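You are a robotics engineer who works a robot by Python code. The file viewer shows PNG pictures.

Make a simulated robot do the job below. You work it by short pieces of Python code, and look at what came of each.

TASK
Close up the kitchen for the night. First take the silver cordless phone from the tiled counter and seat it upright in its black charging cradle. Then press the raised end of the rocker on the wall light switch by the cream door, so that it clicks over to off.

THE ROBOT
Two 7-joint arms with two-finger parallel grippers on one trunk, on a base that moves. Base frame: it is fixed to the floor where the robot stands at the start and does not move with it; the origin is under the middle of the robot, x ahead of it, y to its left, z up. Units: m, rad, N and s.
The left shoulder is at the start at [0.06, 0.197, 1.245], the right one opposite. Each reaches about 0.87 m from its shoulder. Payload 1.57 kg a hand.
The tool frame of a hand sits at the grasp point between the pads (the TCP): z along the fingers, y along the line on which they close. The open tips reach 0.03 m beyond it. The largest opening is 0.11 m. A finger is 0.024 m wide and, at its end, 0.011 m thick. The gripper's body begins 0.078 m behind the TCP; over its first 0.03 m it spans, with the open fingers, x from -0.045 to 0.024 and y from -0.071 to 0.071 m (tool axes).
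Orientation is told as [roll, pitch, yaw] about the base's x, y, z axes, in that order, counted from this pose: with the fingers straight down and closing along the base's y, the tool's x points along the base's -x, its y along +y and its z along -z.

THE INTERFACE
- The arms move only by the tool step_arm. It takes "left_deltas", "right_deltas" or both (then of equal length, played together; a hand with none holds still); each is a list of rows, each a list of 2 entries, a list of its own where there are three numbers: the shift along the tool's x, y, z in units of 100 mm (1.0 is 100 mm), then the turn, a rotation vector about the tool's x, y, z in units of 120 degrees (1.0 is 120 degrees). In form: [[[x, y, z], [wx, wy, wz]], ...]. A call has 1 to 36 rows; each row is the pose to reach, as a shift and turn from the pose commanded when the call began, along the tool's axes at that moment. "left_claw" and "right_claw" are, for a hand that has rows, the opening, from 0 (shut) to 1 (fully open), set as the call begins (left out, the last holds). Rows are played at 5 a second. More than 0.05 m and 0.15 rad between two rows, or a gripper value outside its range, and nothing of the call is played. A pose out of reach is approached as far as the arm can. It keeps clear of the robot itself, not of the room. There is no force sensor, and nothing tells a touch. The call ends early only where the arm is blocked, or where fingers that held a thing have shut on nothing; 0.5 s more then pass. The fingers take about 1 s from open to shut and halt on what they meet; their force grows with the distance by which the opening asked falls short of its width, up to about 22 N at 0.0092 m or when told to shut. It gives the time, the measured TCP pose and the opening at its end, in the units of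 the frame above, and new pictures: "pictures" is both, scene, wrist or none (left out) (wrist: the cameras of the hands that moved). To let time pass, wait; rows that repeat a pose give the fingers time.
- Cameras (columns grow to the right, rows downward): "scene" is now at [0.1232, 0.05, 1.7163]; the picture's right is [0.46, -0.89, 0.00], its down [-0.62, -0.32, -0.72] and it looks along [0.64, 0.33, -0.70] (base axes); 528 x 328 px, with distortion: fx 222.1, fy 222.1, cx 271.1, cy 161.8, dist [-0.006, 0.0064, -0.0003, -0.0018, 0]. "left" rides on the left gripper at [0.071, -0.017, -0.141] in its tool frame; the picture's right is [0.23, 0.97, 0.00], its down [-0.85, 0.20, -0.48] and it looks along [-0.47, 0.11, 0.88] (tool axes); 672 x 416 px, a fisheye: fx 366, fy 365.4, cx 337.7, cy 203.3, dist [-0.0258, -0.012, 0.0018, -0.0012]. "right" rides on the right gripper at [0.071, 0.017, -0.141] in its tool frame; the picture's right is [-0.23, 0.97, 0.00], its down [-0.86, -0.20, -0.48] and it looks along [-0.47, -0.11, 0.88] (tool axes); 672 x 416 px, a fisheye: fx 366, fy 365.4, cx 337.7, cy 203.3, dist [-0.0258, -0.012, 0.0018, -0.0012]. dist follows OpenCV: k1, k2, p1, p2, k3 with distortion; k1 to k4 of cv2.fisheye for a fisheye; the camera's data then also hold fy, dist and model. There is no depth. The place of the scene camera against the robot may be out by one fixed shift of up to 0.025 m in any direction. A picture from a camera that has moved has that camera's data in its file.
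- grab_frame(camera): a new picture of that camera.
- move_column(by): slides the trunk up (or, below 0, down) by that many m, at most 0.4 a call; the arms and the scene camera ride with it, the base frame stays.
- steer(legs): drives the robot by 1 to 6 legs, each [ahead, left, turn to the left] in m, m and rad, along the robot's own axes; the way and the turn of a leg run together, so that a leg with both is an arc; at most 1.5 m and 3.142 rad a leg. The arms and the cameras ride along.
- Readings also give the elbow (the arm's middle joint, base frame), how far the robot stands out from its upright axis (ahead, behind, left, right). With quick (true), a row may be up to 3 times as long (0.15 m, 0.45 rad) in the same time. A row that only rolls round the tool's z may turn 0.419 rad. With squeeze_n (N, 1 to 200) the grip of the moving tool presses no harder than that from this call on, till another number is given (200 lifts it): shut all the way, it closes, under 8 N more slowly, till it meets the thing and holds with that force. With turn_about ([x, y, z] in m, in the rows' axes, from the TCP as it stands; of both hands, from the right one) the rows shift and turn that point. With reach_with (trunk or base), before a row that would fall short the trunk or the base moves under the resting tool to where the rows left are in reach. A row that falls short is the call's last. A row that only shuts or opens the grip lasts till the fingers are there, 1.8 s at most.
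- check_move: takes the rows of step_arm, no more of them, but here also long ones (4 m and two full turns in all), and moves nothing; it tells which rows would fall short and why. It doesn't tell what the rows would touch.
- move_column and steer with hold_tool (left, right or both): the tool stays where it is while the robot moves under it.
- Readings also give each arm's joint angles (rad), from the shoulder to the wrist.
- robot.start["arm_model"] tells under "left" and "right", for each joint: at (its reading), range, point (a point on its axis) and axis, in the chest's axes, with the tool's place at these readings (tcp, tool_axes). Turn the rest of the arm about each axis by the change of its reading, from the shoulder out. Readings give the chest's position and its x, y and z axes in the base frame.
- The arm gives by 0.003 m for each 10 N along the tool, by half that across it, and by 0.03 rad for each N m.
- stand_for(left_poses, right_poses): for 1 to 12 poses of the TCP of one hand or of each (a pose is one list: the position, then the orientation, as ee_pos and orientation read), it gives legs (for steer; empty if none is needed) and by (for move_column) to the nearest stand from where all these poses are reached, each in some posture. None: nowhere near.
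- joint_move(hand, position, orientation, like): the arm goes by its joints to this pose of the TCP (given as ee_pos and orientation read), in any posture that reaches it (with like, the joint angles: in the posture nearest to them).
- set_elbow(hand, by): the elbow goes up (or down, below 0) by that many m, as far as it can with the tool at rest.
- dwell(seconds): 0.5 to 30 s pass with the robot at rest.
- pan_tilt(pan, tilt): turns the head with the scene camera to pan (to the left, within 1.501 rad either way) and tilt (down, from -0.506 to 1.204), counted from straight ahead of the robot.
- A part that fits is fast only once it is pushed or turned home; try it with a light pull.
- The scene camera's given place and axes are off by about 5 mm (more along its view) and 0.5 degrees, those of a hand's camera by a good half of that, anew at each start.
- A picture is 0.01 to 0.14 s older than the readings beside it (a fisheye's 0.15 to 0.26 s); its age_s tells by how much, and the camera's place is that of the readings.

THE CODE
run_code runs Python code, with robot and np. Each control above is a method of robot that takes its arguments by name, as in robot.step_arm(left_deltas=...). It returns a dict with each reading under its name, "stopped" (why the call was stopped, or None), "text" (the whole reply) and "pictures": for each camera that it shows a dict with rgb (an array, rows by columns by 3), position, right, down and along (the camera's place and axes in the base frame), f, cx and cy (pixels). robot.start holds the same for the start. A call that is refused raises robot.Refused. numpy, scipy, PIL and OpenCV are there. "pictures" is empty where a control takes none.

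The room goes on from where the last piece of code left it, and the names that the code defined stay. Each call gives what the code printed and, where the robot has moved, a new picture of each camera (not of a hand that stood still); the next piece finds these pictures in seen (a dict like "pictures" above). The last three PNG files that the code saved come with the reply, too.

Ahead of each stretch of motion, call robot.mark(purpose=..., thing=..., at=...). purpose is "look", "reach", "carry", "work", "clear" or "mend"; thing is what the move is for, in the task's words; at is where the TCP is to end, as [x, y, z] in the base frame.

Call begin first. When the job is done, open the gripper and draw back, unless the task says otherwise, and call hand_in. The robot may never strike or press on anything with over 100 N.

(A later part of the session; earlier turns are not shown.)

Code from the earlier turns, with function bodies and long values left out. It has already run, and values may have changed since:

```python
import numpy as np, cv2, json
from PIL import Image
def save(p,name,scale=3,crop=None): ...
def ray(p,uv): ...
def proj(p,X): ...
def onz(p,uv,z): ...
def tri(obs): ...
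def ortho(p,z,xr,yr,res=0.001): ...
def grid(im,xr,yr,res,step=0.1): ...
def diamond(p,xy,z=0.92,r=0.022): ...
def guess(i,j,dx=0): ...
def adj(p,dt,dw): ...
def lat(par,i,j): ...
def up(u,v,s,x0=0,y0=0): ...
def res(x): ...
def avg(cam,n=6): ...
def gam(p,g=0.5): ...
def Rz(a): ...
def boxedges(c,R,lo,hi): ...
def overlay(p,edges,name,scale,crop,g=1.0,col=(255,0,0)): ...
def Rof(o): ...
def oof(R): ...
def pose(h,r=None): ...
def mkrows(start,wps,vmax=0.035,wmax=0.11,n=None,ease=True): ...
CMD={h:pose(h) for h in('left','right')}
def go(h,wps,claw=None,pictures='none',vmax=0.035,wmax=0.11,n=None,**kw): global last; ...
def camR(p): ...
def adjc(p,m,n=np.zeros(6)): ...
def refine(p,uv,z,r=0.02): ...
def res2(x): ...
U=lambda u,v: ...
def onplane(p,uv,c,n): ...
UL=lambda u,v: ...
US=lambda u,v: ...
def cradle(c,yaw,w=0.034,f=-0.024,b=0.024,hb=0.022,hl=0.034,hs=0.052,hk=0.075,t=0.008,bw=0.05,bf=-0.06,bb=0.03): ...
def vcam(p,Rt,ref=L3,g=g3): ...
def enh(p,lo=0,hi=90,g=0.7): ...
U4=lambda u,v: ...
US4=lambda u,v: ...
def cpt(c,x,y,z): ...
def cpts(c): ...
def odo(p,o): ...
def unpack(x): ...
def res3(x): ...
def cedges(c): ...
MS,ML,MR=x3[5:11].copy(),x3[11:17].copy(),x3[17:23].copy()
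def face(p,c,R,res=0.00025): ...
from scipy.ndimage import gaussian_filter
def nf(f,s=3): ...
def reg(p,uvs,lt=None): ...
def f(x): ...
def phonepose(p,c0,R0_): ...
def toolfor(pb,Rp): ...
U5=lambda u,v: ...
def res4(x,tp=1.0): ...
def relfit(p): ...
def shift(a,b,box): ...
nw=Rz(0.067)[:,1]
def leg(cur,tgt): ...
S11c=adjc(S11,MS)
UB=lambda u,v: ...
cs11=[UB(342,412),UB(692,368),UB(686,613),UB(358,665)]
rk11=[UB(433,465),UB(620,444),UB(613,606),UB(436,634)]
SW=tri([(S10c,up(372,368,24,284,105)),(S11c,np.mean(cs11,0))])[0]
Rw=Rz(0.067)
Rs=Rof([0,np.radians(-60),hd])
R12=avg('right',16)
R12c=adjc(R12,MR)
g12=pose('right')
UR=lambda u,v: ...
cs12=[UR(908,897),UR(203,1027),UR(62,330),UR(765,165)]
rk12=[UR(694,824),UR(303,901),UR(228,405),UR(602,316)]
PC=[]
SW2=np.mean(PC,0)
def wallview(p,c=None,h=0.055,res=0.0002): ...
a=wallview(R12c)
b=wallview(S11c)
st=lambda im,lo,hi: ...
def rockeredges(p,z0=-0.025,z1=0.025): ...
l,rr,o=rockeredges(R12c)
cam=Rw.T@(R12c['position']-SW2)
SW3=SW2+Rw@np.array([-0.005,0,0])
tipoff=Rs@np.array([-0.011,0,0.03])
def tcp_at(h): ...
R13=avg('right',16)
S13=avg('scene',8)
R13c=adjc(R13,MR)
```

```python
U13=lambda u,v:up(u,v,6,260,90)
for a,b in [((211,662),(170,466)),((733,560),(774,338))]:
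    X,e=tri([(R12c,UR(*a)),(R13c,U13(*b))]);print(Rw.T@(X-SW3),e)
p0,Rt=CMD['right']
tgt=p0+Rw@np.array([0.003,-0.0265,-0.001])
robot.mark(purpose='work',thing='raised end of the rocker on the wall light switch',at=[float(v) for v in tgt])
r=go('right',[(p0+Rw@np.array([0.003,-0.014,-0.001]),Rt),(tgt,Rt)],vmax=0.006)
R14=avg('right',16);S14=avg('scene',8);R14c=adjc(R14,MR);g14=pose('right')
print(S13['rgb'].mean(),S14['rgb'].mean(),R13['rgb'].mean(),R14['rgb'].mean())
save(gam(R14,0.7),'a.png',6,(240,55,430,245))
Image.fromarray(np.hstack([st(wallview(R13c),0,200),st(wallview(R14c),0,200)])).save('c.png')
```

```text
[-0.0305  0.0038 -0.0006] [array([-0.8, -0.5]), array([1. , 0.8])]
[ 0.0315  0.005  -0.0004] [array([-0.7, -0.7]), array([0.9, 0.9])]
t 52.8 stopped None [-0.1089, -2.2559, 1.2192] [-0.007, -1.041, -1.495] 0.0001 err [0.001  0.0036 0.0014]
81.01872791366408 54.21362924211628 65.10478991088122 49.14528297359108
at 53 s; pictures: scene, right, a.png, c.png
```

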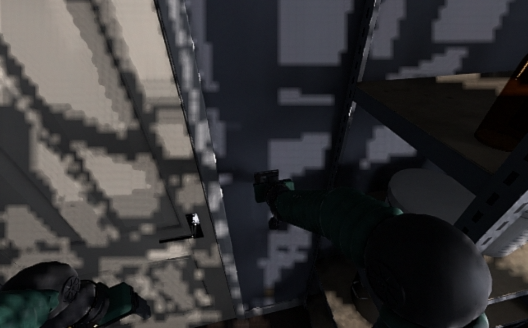

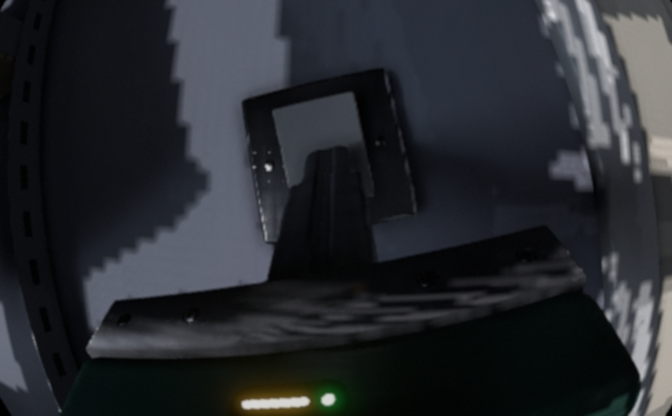

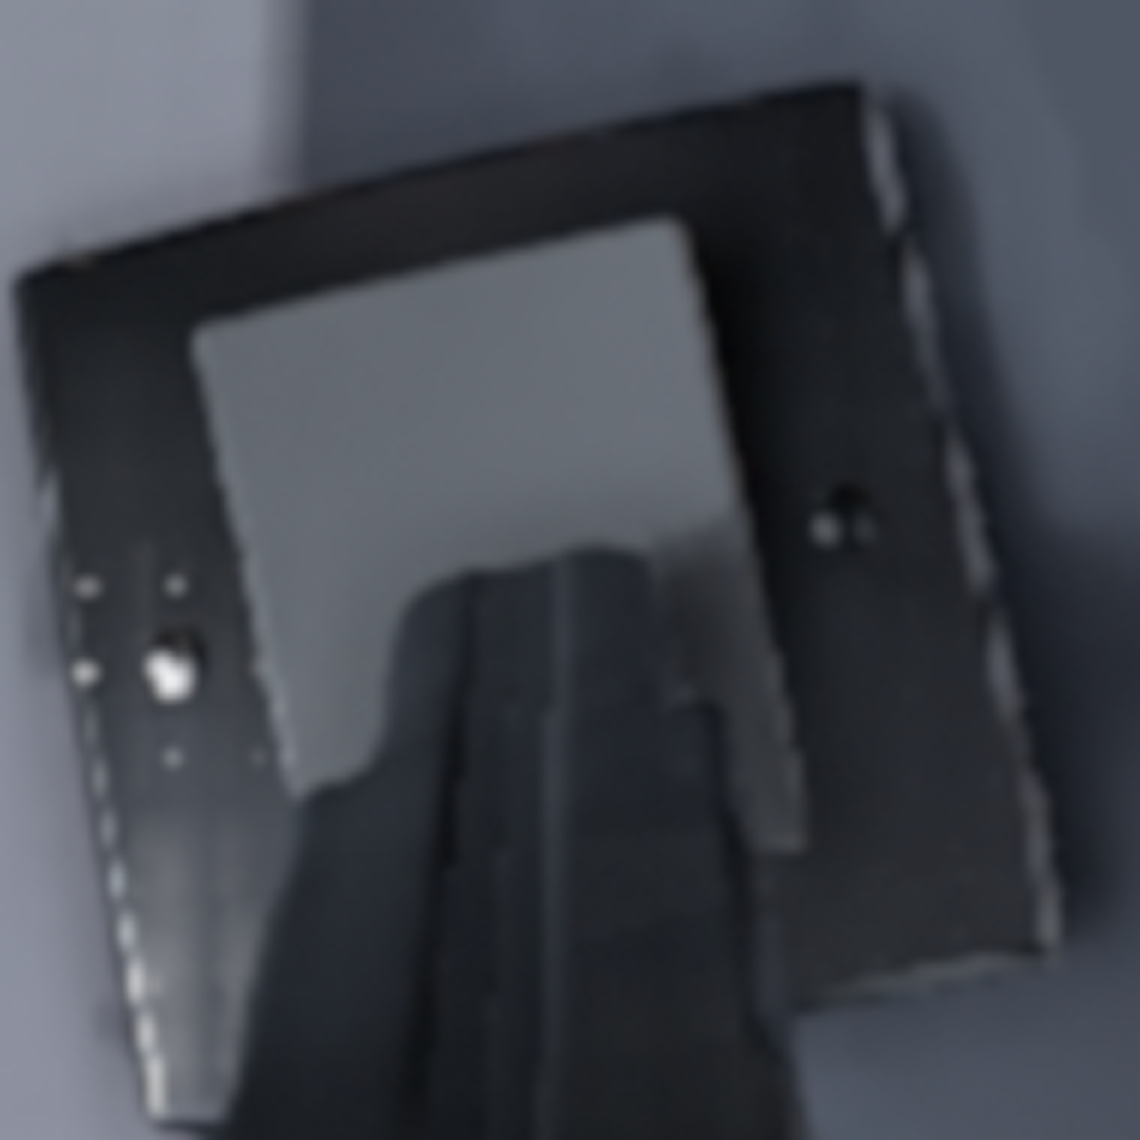

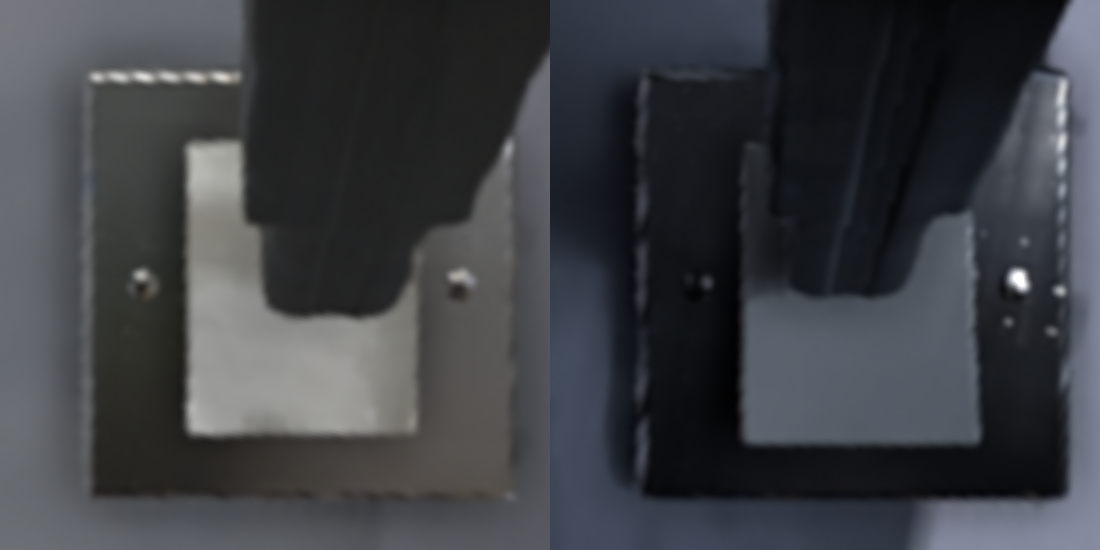

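```python
p0,Rt=CMD['right']
end=p0+Rw@np.array([0.03,0.14,-0.005])
robot.mark(purpose='clear',thing='wall light switch',at=[float(v) for v in end])
r=go('right',[(p0+Rw@np.array([0,0.03,0]),Rt)],n=2,ease=False)
r=go('right',[(end,Rt)],claw=1.0,n=6)
R15=avg('right',16);S15=avg('scene',8);R15c=adjc(R15,MR)
print(S15['rgb'].mean(),r['left_width'],r['right_width'])
Image.fromarray(np.hstack([st(wallview(R12c),0,200),st(wallview(R15c),0,130)])).save('c.png')
l,rr,o=rockeredges(R15c);cam=Rw.T@(R15c['position']-SW2)
print('slope now',-rr[0]/((cam[0]-rr[1])/cam[1]),(l[0]-rr[0])/(l[1]-rr[1])*cam[1])
```

```text
t 53.8 stopped None [-0.1129, -2.2292, 1.2199] [-0.007, -1.048, -1.494] 0.0001 err [-0.001   0.0003  0.0021]
t 55.3 stopped None [-0.0904, -2.1178, 1.2148] [-0.007, -1.056, -1.496] 0.1095 err [-0.0011 -0.      0.002 ]
53.183472972868934 0.0826 0.1095
slope now -0.10166780609665357 -0.11563489974404645
at 55 s; pictures: scene, right, c.png
```

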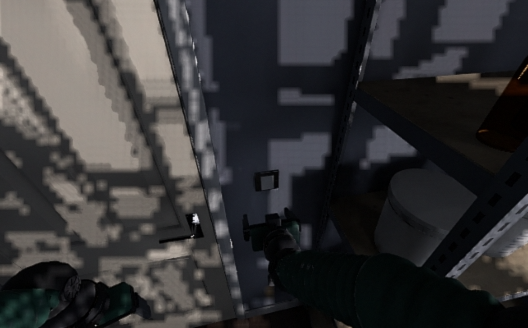

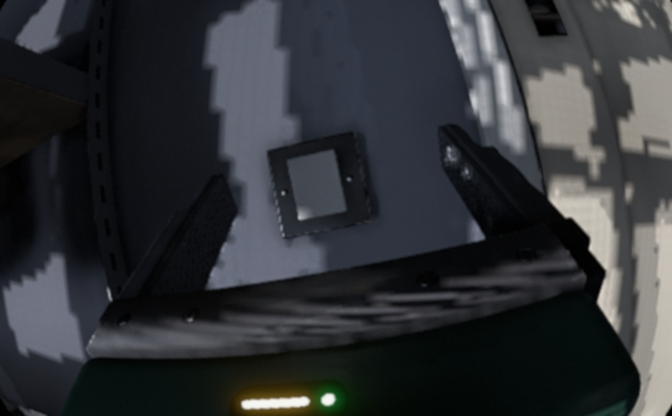

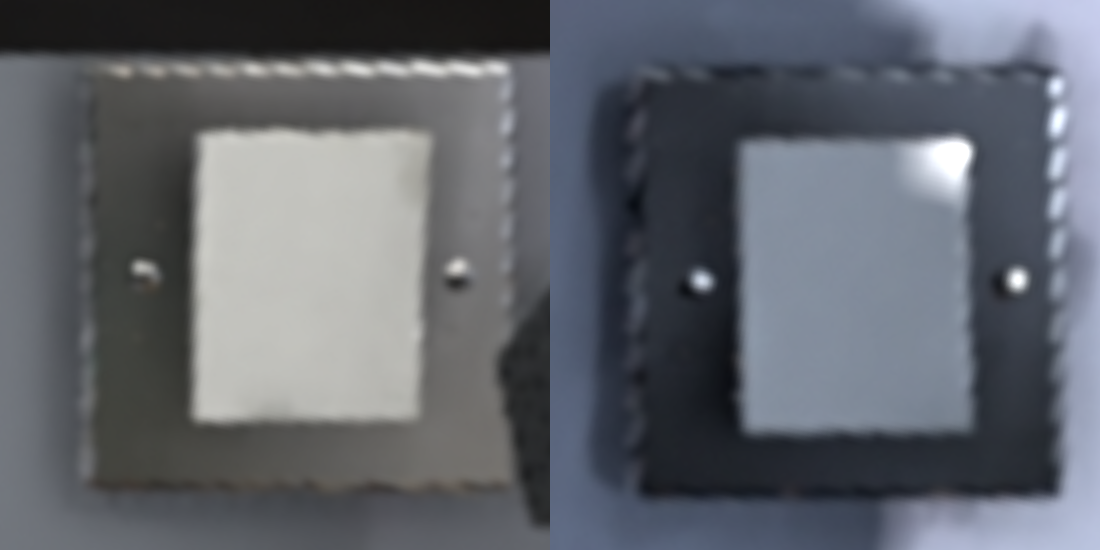

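Request:
hand_in()

```text
Handed in.
```

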